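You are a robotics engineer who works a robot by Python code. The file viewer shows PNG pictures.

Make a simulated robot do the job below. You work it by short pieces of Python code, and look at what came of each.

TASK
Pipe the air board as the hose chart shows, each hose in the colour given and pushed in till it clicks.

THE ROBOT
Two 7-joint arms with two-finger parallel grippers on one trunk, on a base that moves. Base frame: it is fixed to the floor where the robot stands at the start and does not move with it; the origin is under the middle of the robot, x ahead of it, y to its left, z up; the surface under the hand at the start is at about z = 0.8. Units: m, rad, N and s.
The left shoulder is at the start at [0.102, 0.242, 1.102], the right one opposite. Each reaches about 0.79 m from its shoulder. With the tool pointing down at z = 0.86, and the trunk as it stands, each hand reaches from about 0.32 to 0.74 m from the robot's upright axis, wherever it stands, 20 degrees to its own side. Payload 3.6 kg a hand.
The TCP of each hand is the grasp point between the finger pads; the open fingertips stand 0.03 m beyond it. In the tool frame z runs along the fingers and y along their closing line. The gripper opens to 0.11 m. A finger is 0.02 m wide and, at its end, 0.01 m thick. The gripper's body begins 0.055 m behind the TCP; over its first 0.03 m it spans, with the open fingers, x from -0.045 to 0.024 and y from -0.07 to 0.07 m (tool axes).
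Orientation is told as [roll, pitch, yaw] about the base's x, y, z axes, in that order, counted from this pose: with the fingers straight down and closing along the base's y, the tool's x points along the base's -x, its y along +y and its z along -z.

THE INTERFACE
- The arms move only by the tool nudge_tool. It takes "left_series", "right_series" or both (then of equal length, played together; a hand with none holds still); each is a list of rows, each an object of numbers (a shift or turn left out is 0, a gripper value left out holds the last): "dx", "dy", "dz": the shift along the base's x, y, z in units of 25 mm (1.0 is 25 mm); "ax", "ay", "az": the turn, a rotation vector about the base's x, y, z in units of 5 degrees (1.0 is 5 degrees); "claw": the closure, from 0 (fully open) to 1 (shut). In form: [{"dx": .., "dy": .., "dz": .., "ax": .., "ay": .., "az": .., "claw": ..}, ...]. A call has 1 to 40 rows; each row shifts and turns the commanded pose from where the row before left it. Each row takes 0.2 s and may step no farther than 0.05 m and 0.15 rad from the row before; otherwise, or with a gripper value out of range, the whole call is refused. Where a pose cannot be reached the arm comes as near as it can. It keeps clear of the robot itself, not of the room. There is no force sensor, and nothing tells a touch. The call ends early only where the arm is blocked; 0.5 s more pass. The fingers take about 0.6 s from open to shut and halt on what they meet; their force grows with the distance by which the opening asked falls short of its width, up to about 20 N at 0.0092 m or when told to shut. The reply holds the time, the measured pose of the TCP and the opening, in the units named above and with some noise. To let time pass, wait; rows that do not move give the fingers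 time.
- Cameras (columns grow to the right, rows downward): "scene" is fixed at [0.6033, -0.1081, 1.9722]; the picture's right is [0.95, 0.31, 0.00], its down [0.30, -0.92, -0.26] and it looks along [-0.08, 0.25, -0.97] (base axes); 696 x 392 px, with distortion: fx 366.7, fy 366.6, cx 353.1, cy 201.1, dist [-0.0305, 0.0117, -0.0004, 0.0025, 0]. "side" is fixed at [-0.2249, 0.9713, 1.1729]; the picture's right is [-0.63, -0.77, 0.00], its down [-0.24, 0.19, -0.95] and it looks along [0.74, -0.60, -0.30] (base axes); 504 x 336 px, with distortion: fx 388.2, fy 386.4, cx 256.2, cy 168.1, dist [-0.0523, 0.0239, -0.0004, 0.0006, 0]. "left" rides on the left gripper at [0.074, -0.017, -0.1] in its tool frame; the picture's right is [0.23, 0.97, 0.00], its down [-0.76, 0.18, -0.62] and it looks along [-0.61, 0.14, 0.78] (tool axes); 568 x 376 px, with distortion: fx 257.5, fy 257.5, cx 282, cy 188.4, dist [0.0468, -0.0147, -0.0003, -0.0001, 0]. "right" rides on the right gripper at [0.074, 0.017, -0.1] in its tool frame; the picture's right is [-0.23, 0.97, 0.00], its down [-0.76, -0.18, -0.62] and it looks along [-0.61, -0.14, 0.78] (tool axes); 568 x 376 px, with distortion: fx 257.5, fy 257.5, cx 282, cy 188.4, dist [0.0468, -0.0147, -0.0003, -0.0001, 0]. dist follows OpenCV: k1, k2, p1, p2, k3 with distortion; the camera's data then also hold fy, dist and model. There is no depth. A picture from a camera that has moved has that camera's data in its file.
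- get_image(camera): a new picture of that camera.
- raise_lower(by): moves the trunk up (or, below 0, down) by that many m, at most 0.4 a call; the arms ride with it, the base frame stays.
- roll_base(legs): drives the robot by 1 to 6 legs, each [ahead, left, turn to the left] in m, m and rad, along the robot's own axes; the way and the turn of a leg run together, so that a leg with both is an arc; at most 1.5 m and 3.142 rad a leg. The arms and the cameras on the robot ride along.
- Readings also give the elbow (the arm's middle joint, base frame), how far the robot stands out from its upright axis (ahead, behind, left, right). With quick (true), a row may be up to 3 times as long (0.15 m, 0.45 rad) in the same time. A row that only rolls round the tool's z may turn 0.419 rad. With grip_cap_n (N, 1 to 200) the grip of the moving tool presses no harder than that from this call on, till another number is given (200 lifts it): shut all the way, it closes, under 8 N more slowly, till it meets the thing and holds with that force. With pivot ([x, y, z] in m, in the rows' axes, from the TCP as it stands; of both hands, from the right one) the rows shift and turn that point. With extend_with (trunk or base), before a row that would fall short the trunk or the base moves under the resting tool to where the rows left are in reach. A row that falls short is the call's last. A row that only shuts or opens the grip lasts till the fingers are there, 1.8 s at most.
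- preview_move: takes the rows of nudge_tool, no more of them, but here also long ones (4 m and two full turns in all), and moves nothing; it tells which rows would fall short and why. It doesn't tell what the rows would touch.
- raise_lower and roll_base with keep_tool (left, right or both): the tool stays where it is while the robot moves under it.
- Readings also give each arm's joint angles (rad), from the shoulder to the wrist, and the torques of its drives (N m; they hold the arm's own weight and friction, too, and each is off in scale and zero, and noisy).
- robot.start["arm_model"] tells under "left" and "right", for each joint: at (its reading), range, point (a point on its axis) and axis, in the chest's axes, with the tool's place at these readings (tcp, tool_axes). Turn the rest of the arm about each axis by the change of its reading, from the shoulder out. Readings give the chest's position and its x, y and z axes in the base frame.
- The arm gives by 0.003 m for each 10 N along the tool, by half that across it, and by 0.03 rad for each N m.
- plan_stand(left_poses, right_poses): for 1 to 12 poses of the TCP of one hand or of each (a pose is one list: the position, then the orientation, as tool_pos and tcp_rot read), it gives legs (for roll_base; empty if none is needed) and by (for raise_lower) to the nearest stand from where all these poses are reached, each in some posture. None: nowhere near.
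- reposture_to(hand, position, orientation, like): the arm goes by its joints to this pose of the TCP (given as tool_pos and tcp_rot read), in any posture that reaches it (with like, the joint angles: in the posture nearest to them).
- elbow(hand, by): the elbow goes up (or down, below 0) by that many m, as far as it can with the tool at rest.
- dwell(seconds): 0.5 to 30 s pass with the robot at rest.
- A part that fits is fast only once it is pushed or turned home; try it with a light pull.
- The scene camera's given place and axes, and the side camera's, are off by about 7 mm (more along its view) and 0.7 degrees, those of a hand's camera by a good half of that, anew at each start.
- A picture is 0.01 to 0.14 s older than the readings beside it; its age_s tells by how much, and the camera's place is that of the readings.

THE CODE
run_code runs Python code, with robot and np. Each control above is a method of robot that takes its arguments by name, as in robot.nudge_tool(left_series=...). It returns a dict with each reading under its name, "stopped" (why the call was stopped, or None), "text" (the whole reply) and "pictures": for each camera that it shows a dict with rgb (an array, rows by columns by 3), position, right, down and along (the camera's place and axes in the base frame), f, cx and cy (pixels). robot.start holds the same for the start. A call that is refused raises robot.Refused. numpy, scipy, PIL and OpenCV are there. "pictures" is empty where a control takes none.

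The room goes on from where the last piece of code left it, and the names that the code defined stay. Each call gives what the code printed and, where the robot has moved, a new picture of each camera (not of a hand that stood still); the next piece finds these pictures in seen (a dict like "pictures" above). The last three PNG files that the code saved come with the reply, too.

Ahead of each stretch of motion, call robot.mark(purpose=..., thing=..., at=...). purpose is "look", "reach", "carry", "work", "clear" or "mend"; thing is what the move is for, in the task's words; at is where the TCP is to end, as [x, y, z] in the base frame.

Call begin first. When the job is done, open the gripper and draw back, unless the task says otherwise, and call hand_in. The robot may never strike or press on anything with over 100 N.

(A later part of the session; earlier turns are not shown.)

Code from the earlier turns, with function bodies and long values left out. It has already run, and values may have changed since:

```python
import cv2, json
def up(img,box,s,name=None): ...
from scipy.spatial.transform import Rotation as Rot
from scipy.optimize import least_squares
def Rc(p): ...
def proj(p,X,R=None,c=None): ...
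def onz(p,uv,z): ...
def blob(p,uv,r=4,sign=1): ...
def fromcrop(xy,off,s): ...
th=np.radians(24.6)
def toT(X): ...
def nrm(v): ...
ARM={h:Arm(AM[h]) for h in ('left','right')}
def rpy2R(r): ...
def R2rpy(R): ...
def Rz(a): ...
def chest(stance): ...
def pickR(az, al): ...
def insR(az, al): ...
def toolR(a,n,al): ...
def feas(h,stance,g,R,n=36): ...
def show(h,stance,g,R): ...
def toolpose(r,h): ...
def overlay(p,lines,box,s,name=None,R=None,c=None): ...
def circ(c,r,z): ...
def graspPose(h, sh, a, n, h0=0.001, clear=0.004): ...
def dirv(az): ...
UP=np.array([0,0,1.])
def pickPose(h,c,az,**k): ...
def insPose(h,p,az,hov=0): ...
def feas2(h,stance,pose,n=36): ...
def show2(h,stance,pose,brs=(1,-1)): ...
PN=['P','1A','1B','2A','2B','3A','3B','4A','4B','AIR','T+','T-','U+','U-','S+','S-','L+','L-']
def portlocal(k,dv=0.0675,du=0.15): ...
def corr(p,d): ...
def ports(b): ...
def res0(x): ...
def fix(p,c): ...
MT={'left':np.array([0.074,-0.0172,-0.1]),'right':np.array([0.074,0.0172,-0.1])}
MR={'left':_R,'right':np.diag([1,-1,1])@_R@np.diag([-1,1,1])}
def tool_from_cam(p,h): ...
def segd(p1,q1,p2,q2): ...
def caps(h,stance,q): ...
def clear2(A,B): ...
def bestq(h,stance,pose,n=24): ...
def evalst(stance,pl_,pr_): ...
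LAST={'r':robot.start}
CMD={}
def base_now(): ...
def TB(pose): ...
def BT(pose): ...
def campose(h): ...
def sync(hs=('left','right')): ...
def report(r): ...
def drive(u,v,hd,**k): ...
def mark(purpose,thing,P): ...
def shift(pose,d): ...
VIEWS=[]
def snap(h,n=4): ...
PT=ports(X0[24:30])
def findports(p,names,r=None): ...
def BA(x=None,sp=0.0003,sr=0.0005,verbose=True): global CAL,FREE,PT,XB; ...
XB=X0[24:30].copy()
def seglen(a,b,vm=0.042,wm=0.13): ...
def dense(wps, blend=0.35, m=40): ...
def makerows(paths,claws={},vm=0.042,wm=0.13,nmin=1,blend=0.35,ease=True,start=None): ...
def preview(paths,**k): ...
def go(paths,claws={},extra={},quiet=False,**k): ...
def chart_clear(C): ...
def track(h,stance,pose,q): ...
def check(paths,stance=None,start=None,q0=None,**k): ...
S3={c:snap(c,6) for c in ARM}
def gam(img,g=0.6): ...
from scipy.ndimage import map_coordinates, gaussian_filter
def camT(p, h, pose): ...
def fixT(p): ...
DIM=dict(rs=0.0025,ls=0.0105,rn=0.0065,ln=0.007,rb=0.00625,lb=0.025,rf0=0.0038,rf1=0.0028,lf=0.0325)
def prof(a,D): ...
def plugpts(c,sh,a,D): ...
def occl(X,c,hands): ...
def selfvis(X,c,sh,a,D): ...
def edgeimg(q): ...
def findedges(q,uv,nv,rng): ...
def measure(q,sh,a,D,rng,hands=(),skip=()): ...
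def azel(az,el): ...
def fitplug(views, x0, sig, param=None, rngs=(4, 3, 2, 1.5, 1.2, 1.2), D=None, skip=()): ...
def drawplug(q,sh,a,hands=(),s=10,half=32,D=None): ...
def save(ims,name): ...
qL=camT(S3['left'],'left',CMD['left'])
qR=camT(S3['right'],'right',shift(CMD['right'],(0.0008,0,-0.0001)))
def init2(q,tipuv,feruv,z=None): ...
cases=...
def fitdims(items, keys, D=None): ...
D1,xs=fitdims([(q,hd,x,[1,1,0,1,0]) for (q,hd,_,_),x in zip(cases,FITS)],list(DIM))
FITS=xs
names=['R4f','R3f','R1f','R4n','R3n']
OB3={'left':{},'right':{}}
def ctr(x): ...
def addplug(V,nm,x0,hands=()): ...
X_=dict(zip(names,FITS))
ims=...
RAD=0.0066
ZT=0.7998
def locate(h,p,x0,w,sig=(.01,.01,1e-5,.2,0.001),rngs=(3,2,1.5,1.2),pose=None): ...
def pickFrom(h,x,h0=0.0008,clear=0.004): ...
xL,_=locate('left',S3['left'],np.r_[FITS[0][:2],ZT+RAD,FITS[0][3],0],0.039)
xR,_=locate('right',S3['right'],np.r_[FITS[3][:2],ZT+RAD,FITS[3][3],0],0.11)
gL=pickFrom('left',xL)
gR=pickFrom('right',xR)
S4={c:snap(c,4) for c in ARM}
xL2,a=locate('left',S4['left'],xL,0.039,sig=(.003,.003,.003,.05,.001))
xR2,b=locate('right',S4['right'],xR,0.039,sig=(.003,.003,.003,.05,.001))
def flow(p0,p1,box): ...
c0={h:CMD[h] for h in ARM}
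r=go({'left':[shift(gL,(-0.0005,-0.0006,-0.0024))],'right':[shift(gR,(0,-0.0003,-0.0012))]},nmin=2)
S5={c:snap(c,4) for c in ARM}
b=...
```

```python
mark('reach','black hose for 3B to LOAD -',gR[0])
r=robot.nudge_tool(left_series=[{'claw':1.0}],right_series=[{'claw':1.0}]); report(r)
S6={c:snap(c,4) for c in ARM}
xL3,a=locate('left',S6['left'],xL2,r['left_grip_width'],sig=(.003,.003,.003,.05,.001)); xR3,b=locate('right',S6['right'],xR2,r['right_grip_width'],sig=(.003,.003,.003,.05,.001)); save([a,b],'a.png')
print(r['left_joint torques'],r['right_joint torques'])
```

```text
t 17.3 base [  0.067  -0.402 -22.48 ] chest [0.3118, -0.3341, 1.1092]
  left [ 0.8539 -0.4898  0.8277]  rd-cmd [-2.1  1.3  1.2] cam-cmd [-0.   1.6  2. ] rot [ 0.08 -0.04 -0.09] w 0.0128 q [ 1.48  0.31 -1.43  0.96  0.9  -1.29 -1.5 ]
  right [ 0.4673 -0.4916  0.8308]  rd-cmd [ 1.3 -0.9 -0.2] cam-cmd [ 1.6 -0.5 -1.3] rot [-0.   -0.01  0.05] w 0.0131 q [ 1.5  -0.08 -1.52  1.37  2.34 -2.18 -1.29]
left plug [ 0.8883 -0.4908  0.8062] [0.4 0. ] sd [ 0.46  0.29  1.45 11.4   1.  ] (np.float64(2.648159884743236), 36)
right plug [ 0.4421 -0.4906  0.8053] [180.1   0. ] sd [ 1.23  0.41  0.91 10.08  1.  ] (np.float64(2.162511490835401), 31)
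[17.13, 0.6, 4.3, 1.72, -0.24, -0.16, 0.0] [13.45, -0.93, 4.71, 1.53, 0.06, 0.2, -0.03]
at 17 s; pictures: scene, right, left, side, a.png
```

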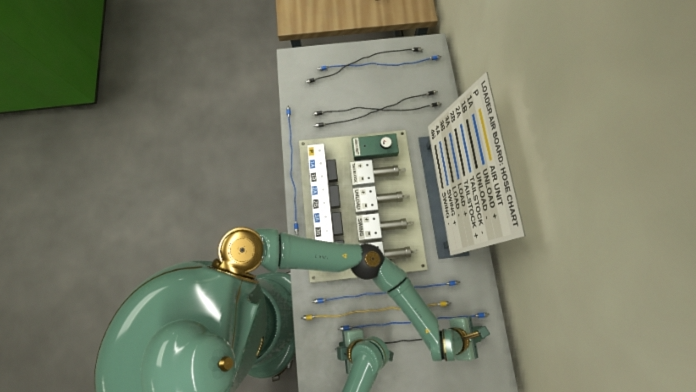

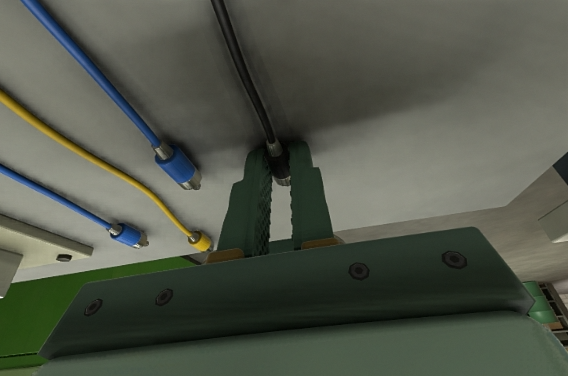

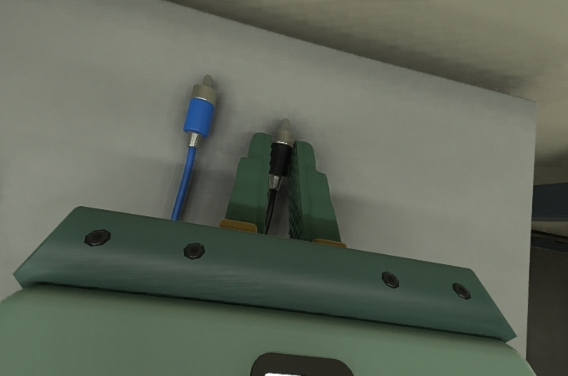

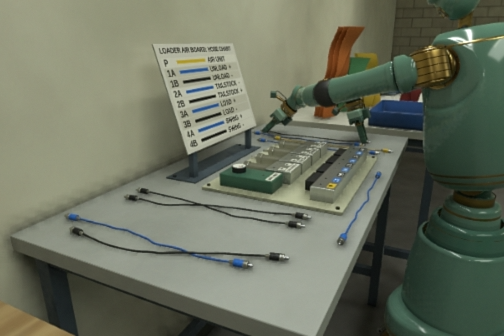

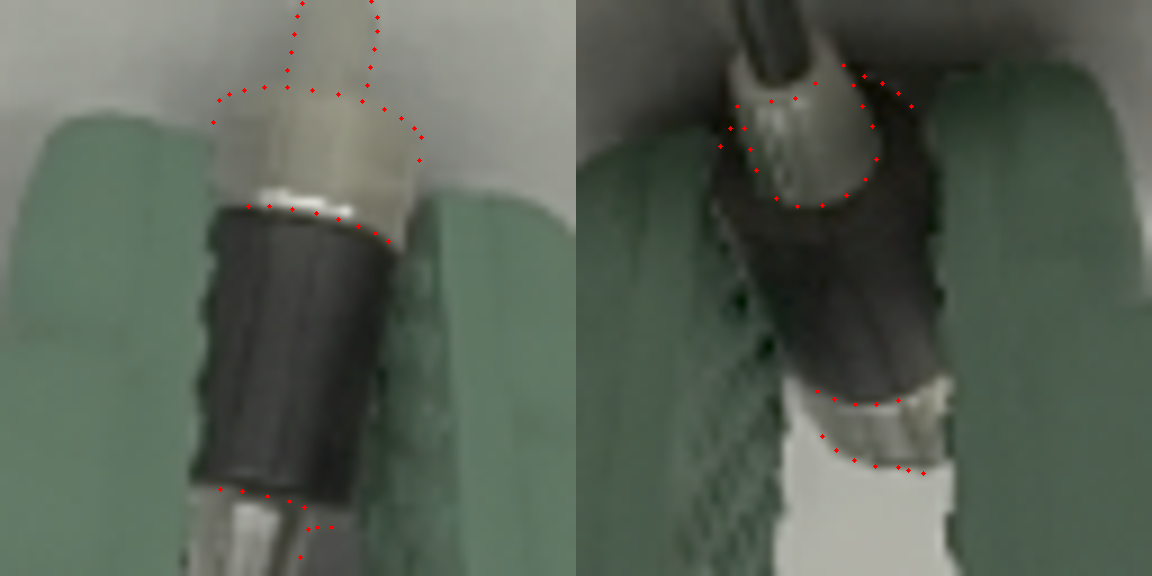

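```python
def port(k): return toT(PT[k])[0]
BAZ=np.degrees(XB[3]-th); print(BAZ,port('3B'),port('L-'))
def insP(h,k,hov=0.,az=None):
    az=(90 if h=='left' else 180)+BAZ if az is None else az
    return graspPose(h,port(k)+UP*hov,-UP,dirv(az))
def torso_clear(stance,C):
    Rb=Rz(np.radians(stance[2])); o=np.array([stance[0],stance[1],0]); a=o+Rb@[0.01,0,0.78]; b=o+Rb@[0.07,0,1.15]
    return min(segd(a,b,c[0],c[1])-0.165-c[2] for c in C[1:])
for hd in (-22.5,):
  for ub in (-0.08,-0.04,0.0):
    for dv in (-0.05,0.0,0.05,0.1,0.15):
        s_=(ub,port('3B')[1]+dv,hd); out=[]
        for hov in (0,0.18):
            e=evalst(s_,insP('left','L-',hov),insP('right','3B',hov))
            out+=[np.round(list(e[:3])+[torso_clear(s_,caps('right',s_,e[4]))],3)] if e else [None]
        print(hd,ub,dv,*out)
```

```text
0.19502877918870387 [ 0.4452 -0.1412  0.8425] [ 0.5953 -0.2532  0.8425]
-22.5 -0.08 -0.05 [0.682 0.081 0.072 0.048] [0.573 0.021 0.055 0.039]
-22.5 -0.08 0.0 [0.545 0.239 0.072 0.057] [0.515 0.179 0.072 0.039]
-22.5 -0.08 0.05 [0.581 0.395 0.072 0.066] [0.578 0.34  0.072 0.04 ]
-22.5 -0.08 0.1 [0.589 0.526 0.072 0.078] [0.626 0.444 0.072 0.049]
-22.5 -0.08 0.15 [0.556 0.532 0.072 0.096] [0.635 0.364 0.072 0.067]
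-22.5 -0.04 -0.05 [0.631 0.102 0.072 0.021] [0.507 0.014 0.047 0.008]
-22.5 -0.04 0.0 [0.703 0.261 0.072 0.025] [0.591 0.173 0.072 0.001]
-22.5 -0.04 0.05 [0.753 0.422 0.072 0.029] [0.505 0.337 0.072 0.001]
-22.5 -0.04 0.1 [0.776 0.474 0.072 0.04 ] [0.554 0.302 0.072 0.012]
-22.5 -0.04 0.15 [0.755 0.395 0.072 0.061] [0.58  0.217 0.072 0.032]
-22.5 0.0 -0.05 [ 0.752  0.14   0.072 -0.017] [ 0.569  0.001  0.03  -0.027]
-22.5 0.0 0.0 [ 0.815  0.296  0.072 -0.015] [ 0.533  0.148  0.072 -0.038]
-22.5 0.0 0.05 [ 0.906  0.434  0.072 -0.01 ] [ 0.612  0.29   0.072 -0.038]
-22.5 0.0 0.1 [0.96  0.354 0.072 0.004] [ 0.67   0.171  0.072 -0.025]
-22.5 0.0 0.15 [0.817 0.27  0.072 0.027] [ 0.705  0.079  0.072 -0.001]
at 17 s; pictures: none, as the robot has not moved
```

```python
def interp(a,b,f,fr=None):
    fr=f if fr is None else fr
    return a[0]+(b[0]-a[0])*f, Rot.from_rotvec(Rot.from_matrix(b[1]@a[1].T).as_rotvec()*fr).as_matrix()@a[1]
def ride(pose,frm,to):
    # pose that the hand has at stance 'to' if it has 'pose' at stance 'frm'
    R=Rz(np.radians(to[2]-frm[2])); return np.array([to[0],to[1],0])+R@(pose[0]-np.array([frm[0],frm[1],0])),R@pose[1]
ST=(-0.08,port('3B')[1]+0.085,base_now()[2]); b=base_now()
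cL=ride(insP('left','L-',0.15),ST,b); cR=ride(insP('right','3B',0.15),ST,b)
def liftpath(h,c,first=0.05,dx=0.008):
    s=CMD[h]; w1=(s[0]+np.array([dx if h=='right' else -dx,0,first]),s[1]); m=interp(w1,c,0.45,0.5); m=(np.r_[m[0][:2],w1[0][2]+(c[0][2]-w1[0][2])*0.7],m[1]); return [w1,m,c]
pa={'left':liftpath('left',cL),'right':liftpath('right',cR)}
print(cL[0],cR[0]); check(pa); _=preview(pa)
```

```text
[ 0.7418 -0.576   1.0248] [ 0.5658 -0.4869  1.0161]
18 rows; min arm-arm, chart, margin L, R [0.044 0.137 0.566 0.317] at [ 0  0 17  0]
18 rows every row is in reach
at 17 s; pictures: scene, side
```

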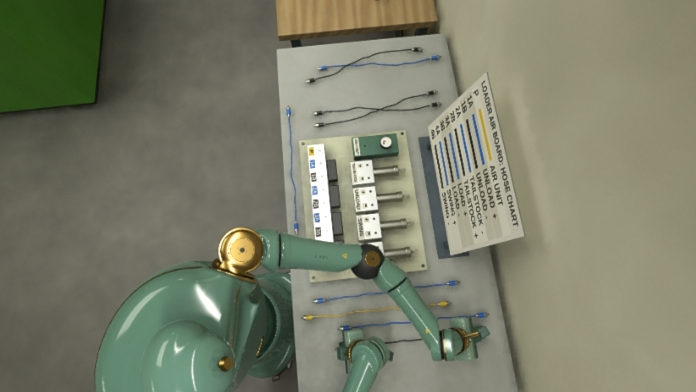

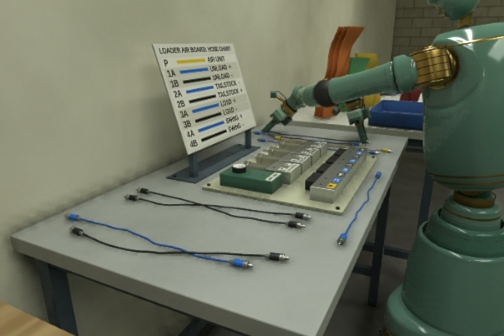

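```python
GRASP={'left':(CMD['left'],xL3),'right':(CMD['right'],xR3)}
mark('carry','black hose for 3B to LOAD -',insP('right','3B')[0])
r=go(pa)
```

```text
t 21.4 base [  0.067  -0.402 -22.48 ] chest [0.3124, -0.3326, 1.1071]
  left [ 0.7404 -0.5749  1.0262]  rd-cmd [-1.4  1.2  1.4] cam-cmd [-0.6  0.5  2.1] rot [-0.05  0.11 -0.25] w 0.0128 q [ 1.57  0.38 -0.86  1.13  1.99 -1.62 -0.1 ]
  right [ 0.5662 -0.4864  1.0148]  rd-cmd [ 0.4  0.4 -1.3] cam-cmd [ 0.8  0.4 -2.9] rot [0.18 0.08 0.05] w 0.0131 q [ 1.63  0.07 -1.52  2.05  0.86 -1.97 -1.03]
at 21 s; pictures: scene, right, left, side
```

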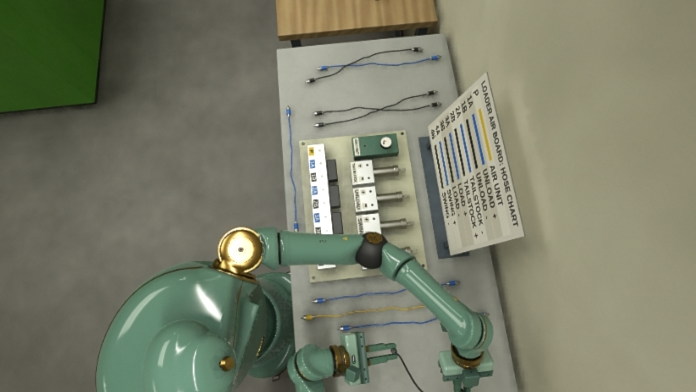

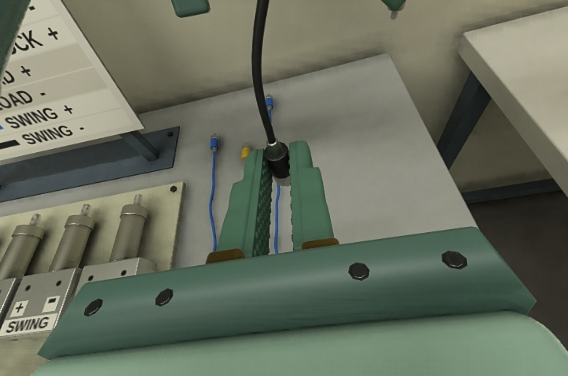

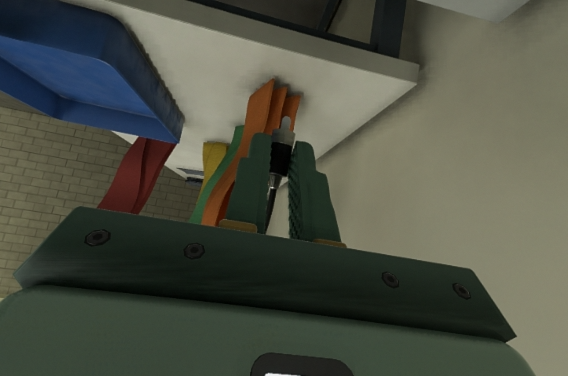

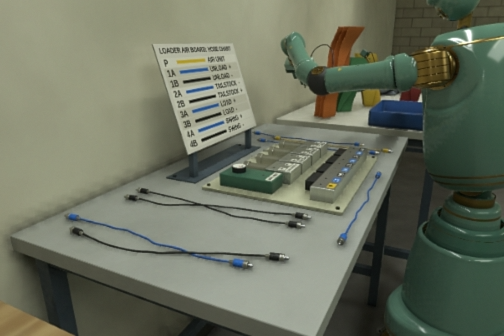

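```python
S7={c:snap(c,4) for c in ARM}
mark('carry','black hose for 3B to LOAD -',insP('right','3B')[0])
r=drive(*ST)
S8={c:snap(c,6) for c in ARM}
save([np.array(up(gam(S[h]['rgb']),(250,110,315,200),6)) for h in ARM for S in (S6,S8)],'a.png')
up(S8['right']['rgb'],(0,0,568,376),2.8,'b.png')
```

```text
t 24.4 base [ -0.084  -0.059 -22.365] chest [0.0342, -0.0816, 1.1074]
  left [ 0.5917 -0.2313  1.0268]  rd-cmd [-0.1 -1.3 -1.3] cam-cmd [0. 0. 0.] rot [0. 0. 0.] w 0.0128 q [ 1.57  0.38 -0.86  1.13  1.98 -1.61 -0.09]
  right [ 0.4179 -0.1404  1.0154]  rd-cmd [-0.6 -0.7  1.7] cam-cmd [0. 0. 0.] rot [0. 0. 0.] w 0.0131 q [ 1.63  0.07 -1.51  2.04  0.86 -1.97 -1.03]
at 24 s; pictures: scene, right, left, side, a.png, b.png
```

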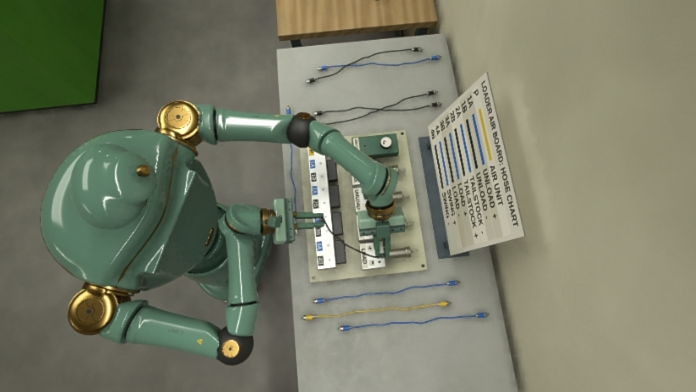

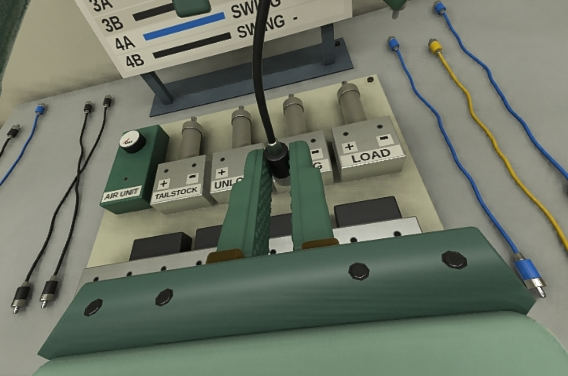

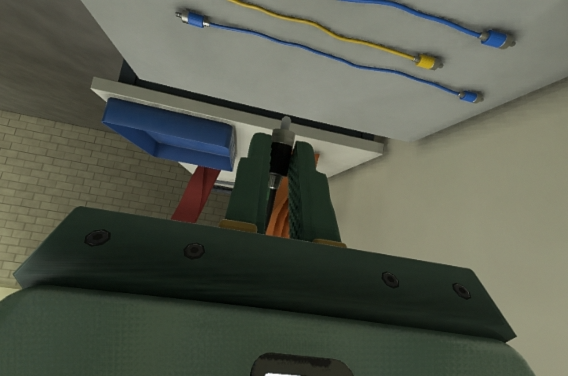

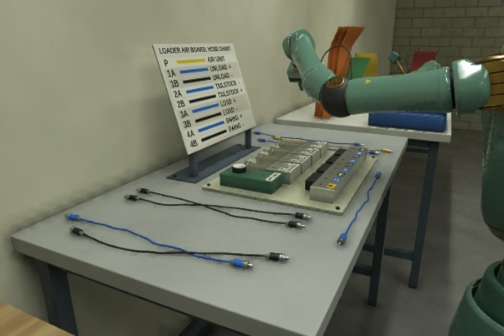

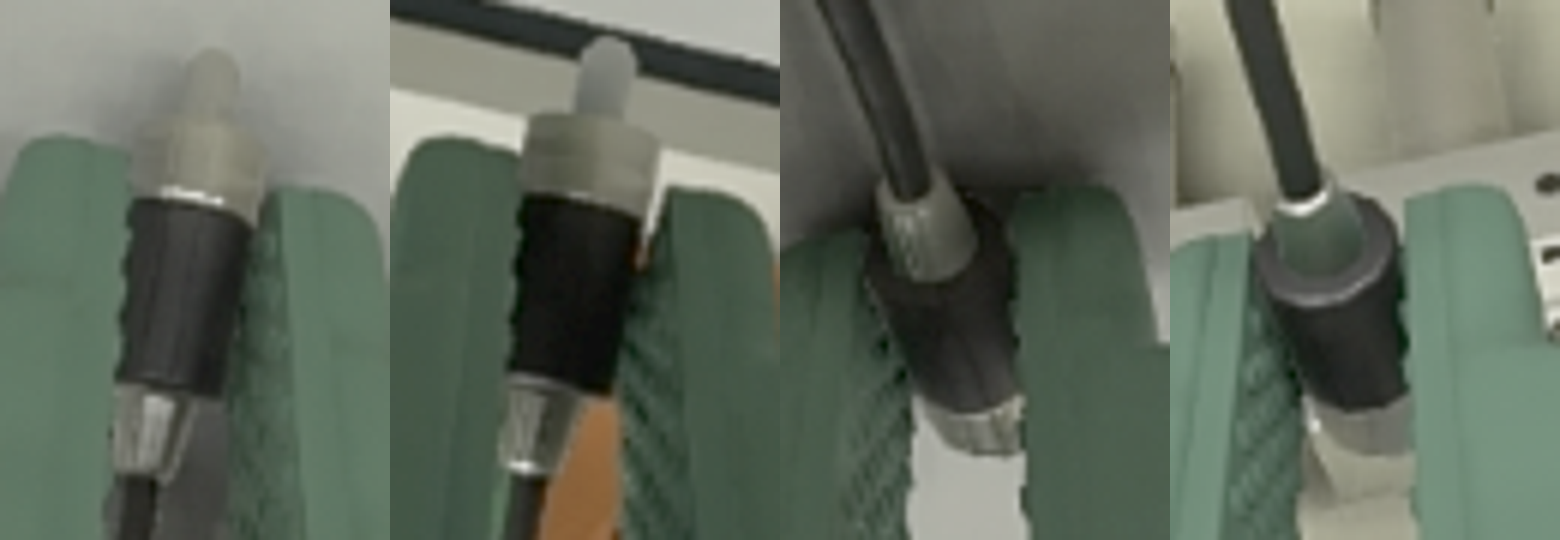

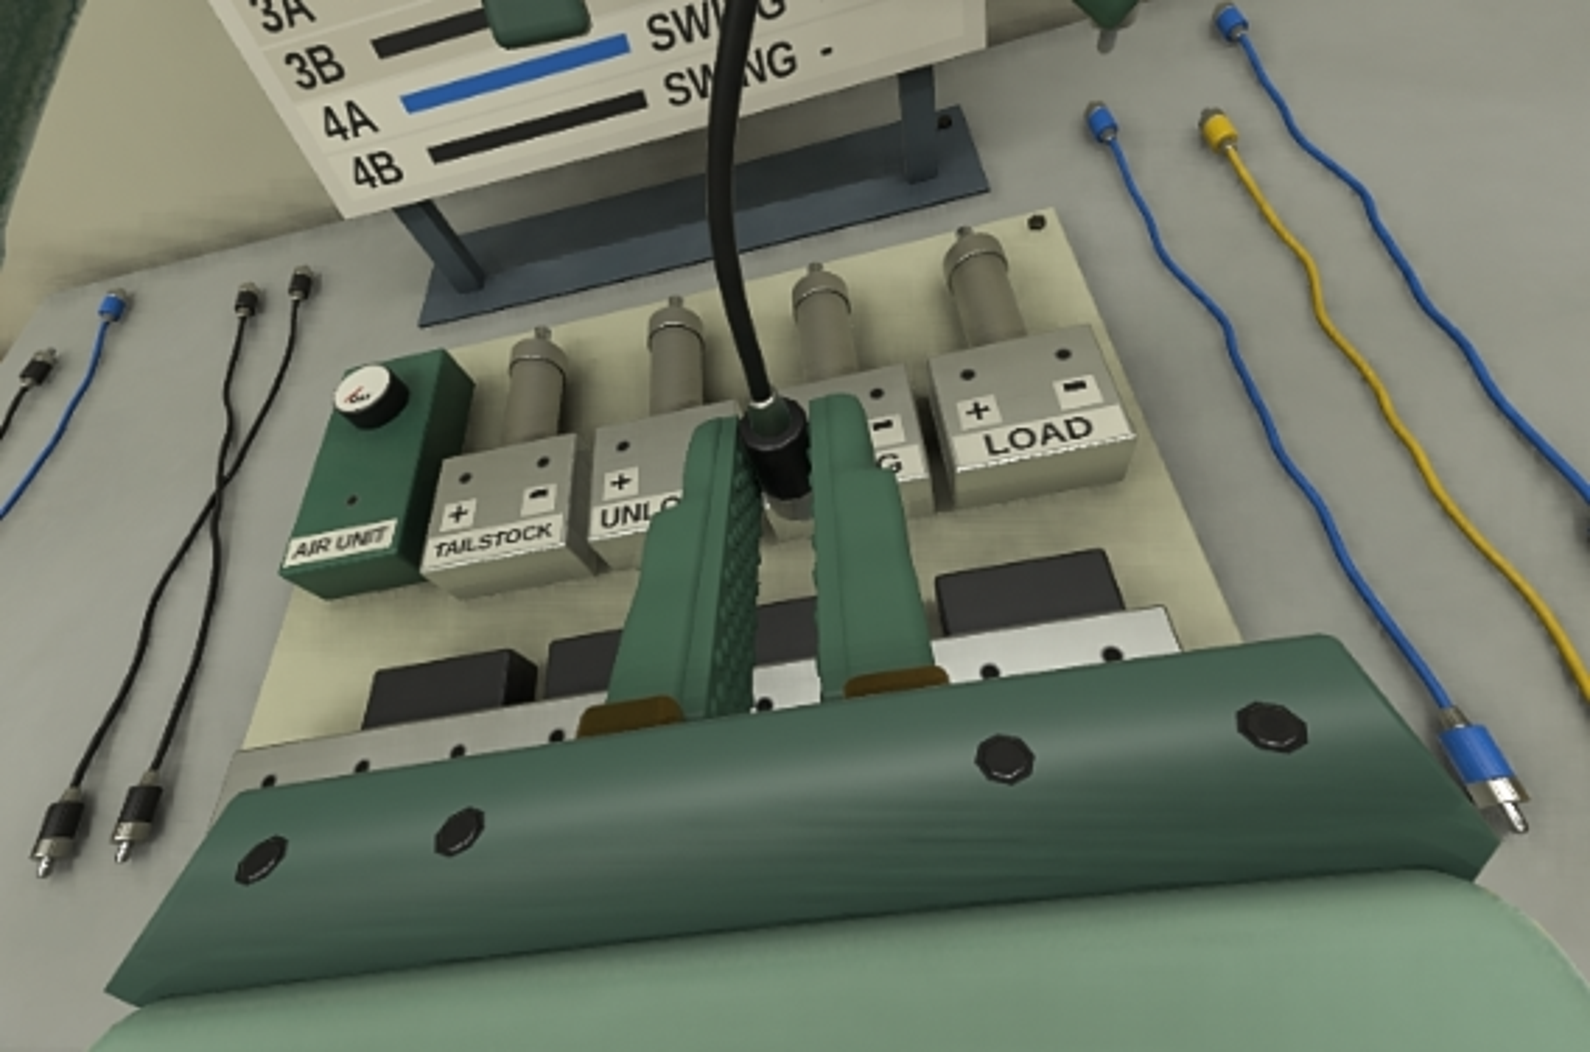

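```python
o8=findports(S8['right'],['AIR','T+','T-','U+','S-','L+','L-','4B','4A','1A','1B'])
VIEWS.append(dict(cam='right',p=S8['right'],obs=dict(o8,s3=blob(S8['right'],fromcrop((1037,222),(0,0),2.8),5))))
BA(sp=0.0009,sr=0.001)
BAZ=np.degrees(XB[3]-th)
def sync2(hs=('left','right')):
    for h in hs:
        a=campose(h); b=BT(toolpose(LAST['r'],h)); CMD[h]=interp(a,b,0.5)
sync2()
hL_=insP('left','L-',0.03); hR_=insP('right','3B',0.03)
check({'left':[hL_],'right':[hR_]}); _=preview({'left':[hL_],'right':[hR_]})
```

```text
AIR [127.27 178.99] [-1.87 -0.62]
T+ [167.75 170.96] [-1.97 -0.49]
T- [195.56 165.4 ] [-2.   -0.65]
U+ [224.09 159.66] [-1.99 -0.66]
S- [315.25 141.02] [-2.52 -0.85]
L+ [348.06 134.19] [-2.84 -0.73]
L- [382.44 126.98] [-3.06 -0.8 ]
4B [400.21 235.32] [-3.09  0.23]
4A [356.03 241.39] [-2.49  0.68]
1A [130.51 274.65] [-1.5   0.17]
1B [164.84 269.38] [-1.55 -0.01]
cal mm/mrad
 [[  1.11  -0.18  -1.34   2.18   1.65  -3.41]
 [  1.07  -6.22  -1.6   -7.34   0.48   1.62]
 [ -0.62   2.99   5.07  -6.15   1.83  -6.5 ]
 [  0.3    2.1    1.56 -14.45  -0.59   6.46]] 
sd [0.34 0.39 0.47 1.96 1.65 1.44 0.3  0.43 0.53 2.24 1.14 1.41]
board [[0.4444 0.129  0.8423]] 24.797843970182452 [0.0673 0.1502] sd [0.79 0.71 0.71 1.45 0.11 0.13] cost 58.73191181167005
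view offsets
 [[-1.16  0.65 -0.48  0.09  0.64 -0.11]
 [ 0.37 -0.51 -0.62  1.33 -0.14 -0.46]
 [ 0.72 -1.78  0.15  0.06 -0.59 -0.03]
 [ 0.49 -0.72 -0.14  0.36  0.07 -0.  ]
 [-0.    0.22 -0.01 -0.05 -0.   -0.04]
 [ 0.01 -0.83 -0.6   0.19 -0.08  0.08]
 [ 2.12 -1.46 -0.31 -2.82  0.49  0.57]]
[(0, 'left', np.float64(0.142440543222047)), (1, 'right', np.float64(0.1839802089845528)), (2, 'scene', np.float64(0.10204612874213811)), (3, 'side', np.float64(0.060892944943432975)), (4, 'left', np.float64(0.1338392752777656)), (5, 'right', np.float64(0.249083464941841)), (6, 'left', np.float64(0.05001161907042931)), (7, 'right', np.float64(0.156543599530732)), (8, 'right', np.float64(0.27913945843169224)), ('fing', 'left', [[0.3, -0.5], [-0.0, 0.3], [0.1, -0.3], [-0.3, 1.1]]), ('fing', 'right', [[-0.1, -0.2], [1.1, 1.6], [-0.6, -0.4], [-0.3, 2.0]])]
{'R1f': array([ 0.8155, -0.3376,  0.8027]), 'R1n': array([ 0.4028, -0.3474,  0.8052]), 'R3n': array([ 0.474 , -0.4352,  0.8054]), 'R4n': array([ 0.4605, -0.4912,  0.8066]), 's1': array([0.3884, 0.1753, 0.8052]), 's2': array([0.7316, 0.177 , 0.8071]), 's3': array([ 0.7326, -0.2755,  0.8074]), 's4': array([ 0.39  , -0.2761,  0.8104])}
4 rows; min arm-arm, chart, margin L, R [0.073 0.13  0.824 0.458] at [3 3 2 0]
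4 rows every row is in reach
at 24 s; pictures: scene, side
```

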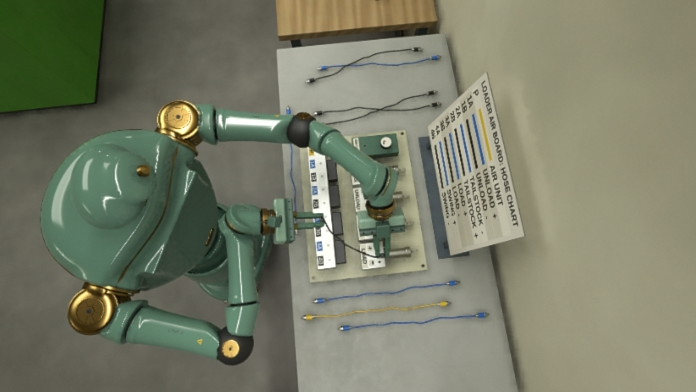

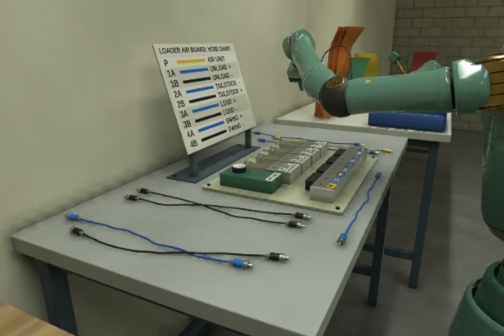

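```python
r=go({'left':[hL_],'right':[hR_]},vm=0.028)
S9={c:snap(c,6) for c in ARM}
up(S9['right']['rgb'],(0,0,568,290),2.8,'a.png'); up(S9['left']['rgb'],(0,0,568,290),2.8,'b.png')
```

```text
t 26.4 base [ -0.083  -0.06  -22.365] chest [0.0347, -0.0821, 1.1074]
  left [ 0.5957 -0.2314  0.902 ]  rd-cmd [-0.2 -1.2 -2.6] cam-cmd [ 0.3 -1.3  0.5] rot [-0.01  0.16  0.04] w 0.0128 q [ 1.34  0.36 -0.84  1.1   1.83 -1.42 -0.31]
  right [ 0.419  -0.1423  0.8977]  rd-cmd [-0.3 -1.2  1.7] cam-cmd [-1.2 -2.4  0.6] rot [0.14 0.14 0.02] w 0.0131 q [ 1.47  0.08 -1.76  1.94  0.52 -1.79 -0.96]
at 26 s; pictures: scene, right, left, side, a.png, b.png
```

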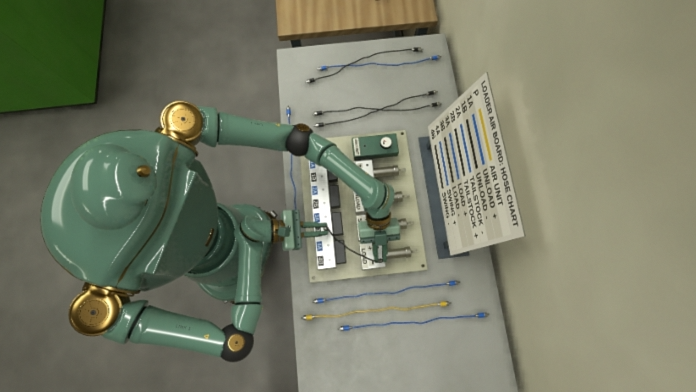

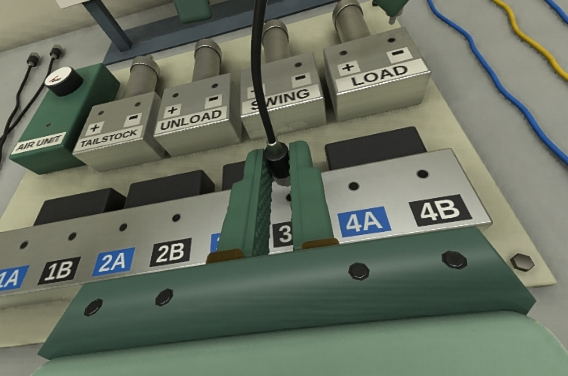

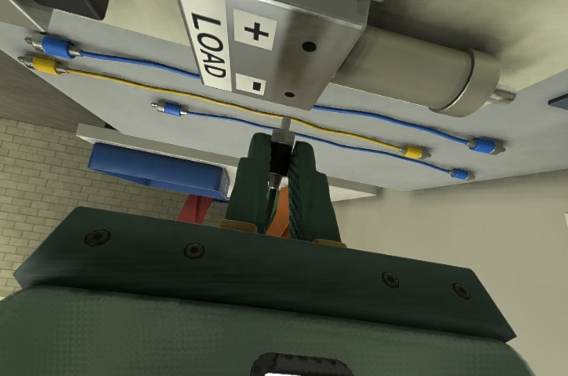

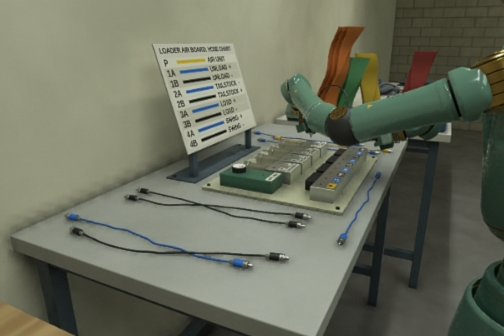

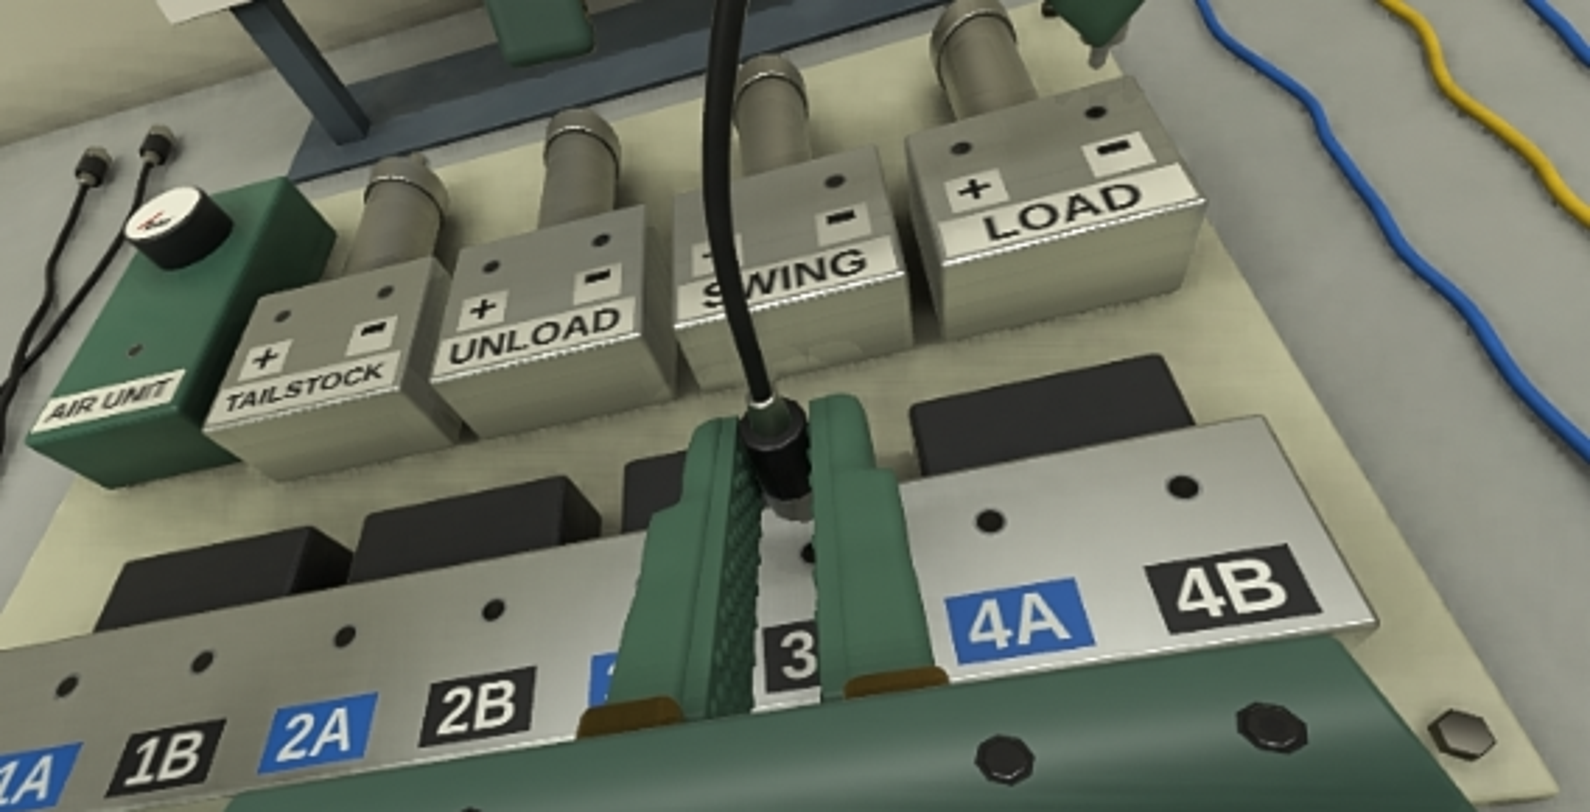

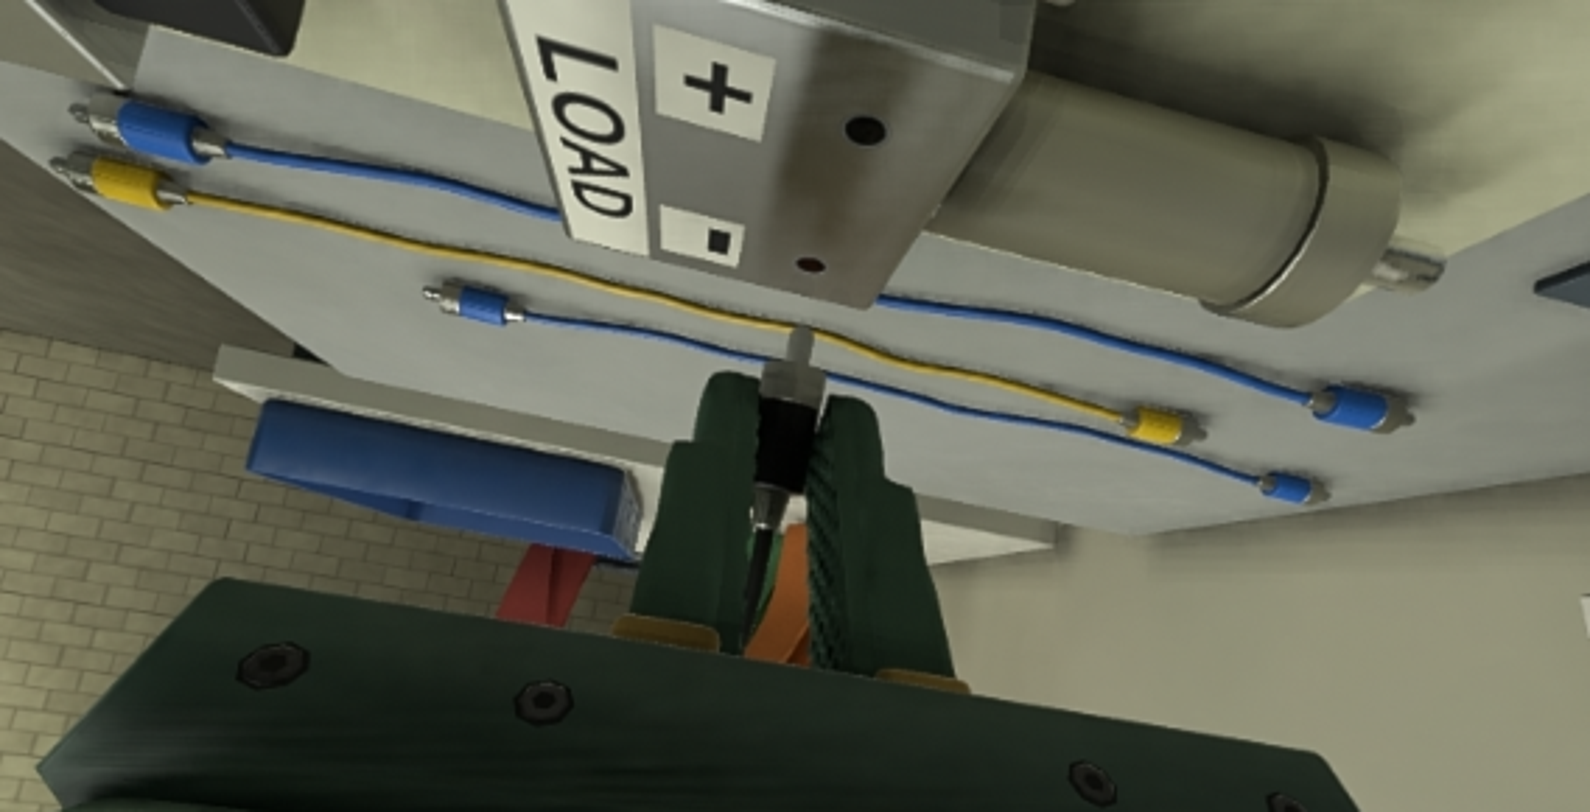

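```python
RH=0.0033
def ring(q,C,hands=(),r0=None,rngs=(2,1.2,1.0),shift0=(0,0)):
    # fit the rim of a port; returns the pixel of its centre, radius, quality
    r=r0 or RH; ph=np.linspace(0,2*np.pi,24,endpoint=False); E=np.c_[np.cos(ph),np.sin(ph),0*ph]; T=np.c_[-np.sin(ph),np.cos(ph),0*ph]
    x=np.array([shift0[0],shift0[1],r*1000]); vis=occl(C+E*r,q['position'],hands) if len(hands) else np.ones(24,bool); H,W=q['rgb'].shape[:2]
    f=lambda x:proj(q,C+E*x[2]/1000)+x[:2]
    for rng in rngs:
        uv=f(x); t=proj(q,C+E*x[2]/1000+T*1e-4)+x[:2]-uv; t/=np.linalg.norm(t,axis=1)[:,None]; nv=np.c_[-t[:,1],t[:,0]]
        ok=vis&(uv[:,0]>2)&(uv[:,0]<W-3)&(uv[:,1]>2)&(uv[:,1]<H-3)
        s,m=findedges(q,uv,nv,rng); e=uv+nv*s[:,None]; w=ok*(m>6)*1.0
        if w.sum()<10: return None
        o=least_squares(lambda x:np.r_[w*np.sum((f(x)-e)*nv,1),(x[2]-r*1000)*2],x,loss='soft_l1',f_scale=0.2); x=o.x
    rms=np.sqrt(np.sum(o.fun[:24]**2)/w.sum())
    return proj(q,C)[0]+x[:2],x[2],rms,int(w.sum())
def seeports(q,hands,names=PN,verbose=True,maxd=5,frame=port):
    out={}; H,W=q['rgb'].shape[:2]
    for k in names:
        C=frame(k)
        if (C-q['position'])@q['along']<0.03: continue
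        uv=proj(q,C)[0]; Y=(C-q['position'])@Rc(q)
        if np.hypot(Y[0],Y[1])/Y[2]>1.35 or not(5<uv[0]<W-6 and 5<uv[1]<H-6): continue
        vis=occl(C+np.array([[0,0,0],[.005,0,0],[-.005,0,0],[0,.005,0],[0,-.005,0]]),q['position'],hands)
        if not vis.all(): continue
        b=blob(q,uv,int(np.ceil(257*RH/Y[2]+3)))
        if b is None or np.linalg.norm(b-uv)>maxd: continue
        o=ring(q,C,hands,shift0=b-uv)
        if o is None: continue
        good=o[2]<0.3 and o[3]>=20 and abs(o[1]-RH*1000)<0.6
        if verbose: print(k,(o[0]-uv).round(2),(o[0]-b).round(2),round(o[1],2),round(o[2],2),o[3],'' if good else 'BAD')
        if good: out[k]=o[0]
    return out
def handsnow(): return [(CMD[h],LAST['r'][h+'_grip_width']) for h in ARM]
def addview(h,p,pose,obs):
    p=dict(p); P_,R_=TB(pose); p['position']=P_+R_@MT[h]; p['right'],p['down'],p['along']=(R_@MR[h]).T; VIEWS.append(dict(cam=h,p=p,obs=obs))
Q9={h:camT(S9[h],h,CMD[h]) for h in ARM}
o9={h:seeports(Q9[h],handsnow(),maxd=7) for h in ARM}
# redo the ports of the older views with the rim fit
for V in VIEWS:
    if V['cam'] in ARM:
        q=fixT(V['p'])
        for k in list(V['obs']):
            if k in PN:
                o=ring(q,port(k),shift0=V['obs'][k]-proj(q,port(k))[0])
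                if o is None or o[2]>0.3: print('drop',k,o); del V['obs'][k]
                else: V['obs'][k]=o[0]
for h in ARM: addview(h,S9[h],CMD[h],o9[h])
BA(sp=0.0009,sr=0.0015)
```

```text
L- [-1.38  6.44] [-0.09  0.04] 2.84 0.1 24 
1A [-1.69 -1.22] [-0.04  0.06] 3.07 0.18 24 
1B [-1.96 -1.36] [ 0.08 -0.09] 3.06 0.08 24 
2A [-2.24 -1.32] [ 0.08 -0.01] 3.05 0.1 24 
2B [-2.62 -1.29] [ 0.13 -0.12] 3.08 0.11 24 
4A [-3.96 -1.33] [-0.07 -0.05] 3.19 0.13 24 
4B [-4.47 -1.31] [-0.01 -0.05] 3.14 0.12 24 
AIR [-0.8  -0.53] [ 0.16 -0.12] 2.87 0.11 24 
T+ [-1.1  -0.28] [ 0.08 -0.05] 3.11 0.1 24 
T- [-1.41 -0.32] [-0.04 -0.06] 3.07 0.11 24 
U+ [-1.57 -0.3 ] [-0.   -0.08] 3.04 0.11 24 
U- [-1.8 -0.1] [-0.05  0.05] 3.15 0.07 24 
S- [-2.39 -0.02] [-0.09  0.05] 3.29 0.08 24 
L+ [-2.65 -0.06] [-0.15  0.02] 3.26 0.06 24 
L- [-2.92 -0.09] [ 0.04 -0.04] 3.07 0.08 24 
drop 1B (array([163.0072, 268.2761]), np.float64(2.82639706554603), np.float64(0.32583391992386934), 24)
cal mm/mrad
 [[  1.46  -0.2   -1.41   2.32  -0.06  -4.25]
 [  1.39  -5.35  -2.37  -3.94  -0.44   1.76]
 [  0.07   2.98   4.77  -5.83   1.31  -5.98]
 [  0.19   2.13   2.12 -13.9   -0.37   6.26]] 
sd [0.33 0.39 0.47 1.98 1.64 1.54 0.38 0.38 0.69 1.21 1.1  1.43]
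board [[0.4446 0.1292 0.8431]] 24.78597277469564 [0.0674 0.15  ] sd [0.65 0.64 0.64 1.4  0.07 0.08] cost 42.10041833482239
view offsets
 [[-0.71  0.75  0.34 -0.3   0.02 -0.53]
 [ 0.71  0.01 -0.44  0.21 -0.33 -0.78]
 [ 0.97 -0.9  -0.57  0.52  0.13  0.05]
 [ 0.39 -0.12 -0.12  0.24  0.2   0.32]
 [-0.05  0.15 -0.05 -0.08 -0.05 -0.07]
 [-0.11 -0.51 -0.42  0.31 -0.19  0.1 ]
 [ 0.73  0.1  -0.92  0.43  3.72  1.02]
 [ 0.63 -2.86 -0.35  0.45  0.23  0.07]
 [ 1.93 -0.08 -0.8  -1.25 -0.27 -0.22]]
[(0, 'left', np.float64(0.05630852311393211)), (1, 'right', np.float64(0.12396696538690606)), (2, 'scene', np.float64(0.09568557061685291)), (3, 'side', np.float64(0.06755681923797095)), (4, 'left', np.float64(0.08806269471211792)), (5, 'right', np.float64(0.150621958468196)), (6, 'left', np.float64(0.037090465510803854)), (7, 'right', np.float64(0.1029721341141682)), (8, 'right', np.float64(0.13447688590211662)), (9, 'left', np.float64(0.007594737864470111)), (10, 'right', np.float64(0.0868737170150817)), ('fing', 'left', [[0.2, -0.4], [-0.0, 0.3], [-0.0, -0.2], [-0.4, 1.2]]), ('fing', 'right', [[0.1, -0.7], [1.3, 1.1], [-1.5, -0.8], [-1.2, 1.5]])]
{'R1f': array([ 0.8154, -0.3376,  0.8032]), 'R1n': array([ 0.4031, -0.3472,  0.8056]), 'R3n': array([ 0.4742, -0.4351,  0.8058]), 'R4n': array([ 0.4603, -0.491 ,  0.8065]), 's1': array([0.3884, 0.1756, 0.8059]), 's2': array([0.7315, 0.1767, 0.8076]), 's3': array([ 0.7321, -0.2758,  0.809 ]), 's4': array([ 0.39  , -0.2759,  0.8112])}
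at 26 s; pictures: none, as the robot has not moved
```

```python
RH=0.0031
def nomframe(h):
    # nominal plug shoulder, axis a and n in the tool frame
    P_,R_=graspPose(h,np.zeros(3),-UP,dirv(0)); return R_.T@(-P_),R_.T@(-UP),R_.T@dirv(0)
NF={h:nomframe(h) for h in ARM}
def inhand(h,g):
    s,a,n=NF[h]; y=np.array([0,1.,0]); ax=nrm(a*np.cos(g[3])+n*np.sin(g[3])+y*g[4])
    c=s-0.016*a+a*g[0]+n*g[1]+y*g[2]; return c+0.016*ax,ax
def dpose(pose,d): return pose[0]+d[:3],Rot.from_rotvec(d[3:]).as_matrix()@pose[1]
def plugworld(h,pose,g): s,a=inhand(h,g); return pose[0]+pose[1]@s,pose[1]@a
GSIG=np.array([0.002,0.002,0.0006,0.15,0.03])
def joint(S,held,g0=None,d0=None,gsig=None,rngs=(3,2,1.5,1.2,1.2),names=PN,verbose=True,maxd=8,cams=None,poses=None,widths=None,dsig=(0.002,0.003),draw='a.png',obs=None):
    poses=poses or dict(CMD); widths=widths or {h:LAST['r'][h+'_grip_width'] for h in ARM}; cams=cams or list(S)
    g0=g0 or {h:np.zeros(5) for h in held}; gsig=gsig or {h:GSIG for h in held}; d0=d0 or {h:np.zeros(6) for h in ARM}
    HS=list(ARM); x=np.r_[np.concatenate([d0[h] for h in HS]),np.concatenate([g0[h] for h in held]) if held else []]; x0=x.copy()
    sig=np.r_[np.tile([dsig[0]]*3+[dsig[1]]*3,2),np.concatenate([gsig[h] for h in held]) if held else []]
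    for h in cams: edgeimg(S[h])
    def un(x):
        ps={h:dpose(poses[h],x[6*i:6*i+6]) for i,h in enumerate(HS)}; g={h:x[12+5*i:17+5*i] for i,h in enumerate(held)}
        return ps,g,{h:camT(S[h],h,ps[h]) for h in cams},{h:plugworld(h,ps[h],g[h]) for h in held}
    ps,g,Q,pw=un(x); hd=[(ps[h],widths[h]) for h in HS]
    OB=obs or {c:seeports(Q[c],hd,names,False,maxd) for c in cams}; PP={c:np.array([port(k) for k in OB[c]]) for c in cams}; M={}
    def res(x,rng=1.2):
        ps,g,Q,pw=un(x); r=[(x-x0)/sig]
        for c in cams:
            if OB[c]:
                d=((proj(Q[c],PP[c])-np.array(list(OB[c].values())))/0.15).ravel(); r.append(np.sign(d)*np.sqrt(2*np.sqrt(1+d*d)-2))
        for (c,h),(e,nv,w,tag) in M.items():
            X=plugpts(Q[c]['position'],*pw[h],DIM)[0]; d=np.sum((proj(Q[c],X)-e)*nv,1)/0.35 if len(X)==len(e) else np.full(len(e),5.)
            r.append(w*np.sign(d)*np.sqrt(np.log1p((d/rng*1.2)**2))*rng/1.2)
        return np.concatenate(r)
    o=least_squares(res,x,x_scale=np.minimum(sig,0.01),max_nfev=20); x=o.x
    if not obs:
        ps,g,Q,pw=un(x); hd=[(ps[h],widths[h]) for h in HS]
        OB={c:seeports(Q[c],hd,names,False,2.0) for c in cams}; PP={c:np.array([port(k) for k in OB[c]]) for c in cams}
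    for rng in rngs:
        ps,g,Q,pw=un(x); hd=[(ps[h],widths[h]) for h in HS]; M={}
        for c in cams:
            for h in held:
                Y=(pw[h][0]-Q[c]['position'])@Rc(Q[c])
                if Y[2]<0.05 or np.hypot(Y[0],Y[1])/Y[2]>1.35: continue
                m=measure(Q[c],*pw[h],DIM,rng if c==h else min(rng,2),hd)
                if (m[2]>0).sum()>3: M[c,h]=m
        o=least_squares(lambda x:res(x,rng),x,x_scale=np.minimum(sig,0.01),max_nfev=10); x=o.x
    ps,g,Q,pw=un(x); Cv=np.linalg.inv(o.jac.T@o.jac); out=dict(pose=ps,g=g,Q=Q,pw=pw,d={h:x[6*i:6*i+6] for i,h in enumerate(HS)},OB=OB,tip={},M=M,cmd=poses)
    for h in held:
        f=lambda x:(lambda s,a:s+a*DIM['ls'])(*un(x)[3][h]); J=np.array([(f(x+e*1e-6)-f(x))/1e-6 for e in np.eye(len(x))]).T
        out['tip'][h]=f(x)
        if verbose:
            i=12+5*held.index(h); sd=np.sqrt(np.diag(Cv))[i:i+5]
            print(h,'tip',f(x).round(4),'sd',(np.sqrt(np.diag(J@Cv@J.T))*1000).round(2),'axis',pw[h][1].round(3),'| g a,n,y',(g[h][:3]*1000).round(2),'pitch,yaw',np.degrees(g[h][3:]).round(1),'sd',(sd[:3]*1000).round(2),np.degrees(sd[3:]).round(1))
    if verbose:
        for h in HS: print(' ',h,'d',(out['d'][h]*1000).round(1),'ports',list(OB.get(h,[])),'rms',np.sqrt(np.mean((proj(Q[h],PP[h])-np.array(list(OB[h].values())))**2)).round(2) if OB.get(h) else '')
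        print('  edges',{k:int((m[2]>0).sum()) for k,m in M.items()},'cost',round(o.cost,1))
    if draw and M: save([drawplug(Q[c],*pw[h],hd,s=6 if c==h else 9,half=40 if c==h else 22) for c,h in M],draw)
    return out
J9=joint(S9,['left','right'])
print(port('L-'),port('3B'))
```

```text
left tip [ 0.5965 -0.2506  0.8579] sd [0.17 0.22 0.19] axis [ 0.014  0.087 -0.996] | g a,n,y [ 1.77 -0.87  0.18] pitch,yaw [5.1 0.8] sd [0.2  0.57 0.14] [1.  0.4]
right tip [ 0.4438 -0.1431  0.8623] sd [0.55 0.41 0.87] axis [-0.042 -0.011 -0.999] | g a,n,y [ 0.45 -0.26 -0.13] pitch,yaw [2.4 0.6] sd [0.88 0.7  0.19] [1.  0.7]
  left d [ 0.   0.9 -3.  -1.5 -0.3  0.2] ports ['L+', 'L-'] rms 0.05
  right d [-0.6 -1.9  0.2  0.2  1.2  0.6] ports ['1A', '1B', '2A', '2B', '4A', '4B', 'AIR', 'T+', 'T-', 'U+', 'U-', 'S-', 'L+', 'L-'] rms 0.09
  edges {('left', 'left'): 44, ('right', 'left'): 22, ('right', 'right'): 34} cost 15.5
[ 0.5959 -0.2527  0.8431] [ 0.4455 -0.1408  0.8431]
at 26 s; pictures: a.png
```

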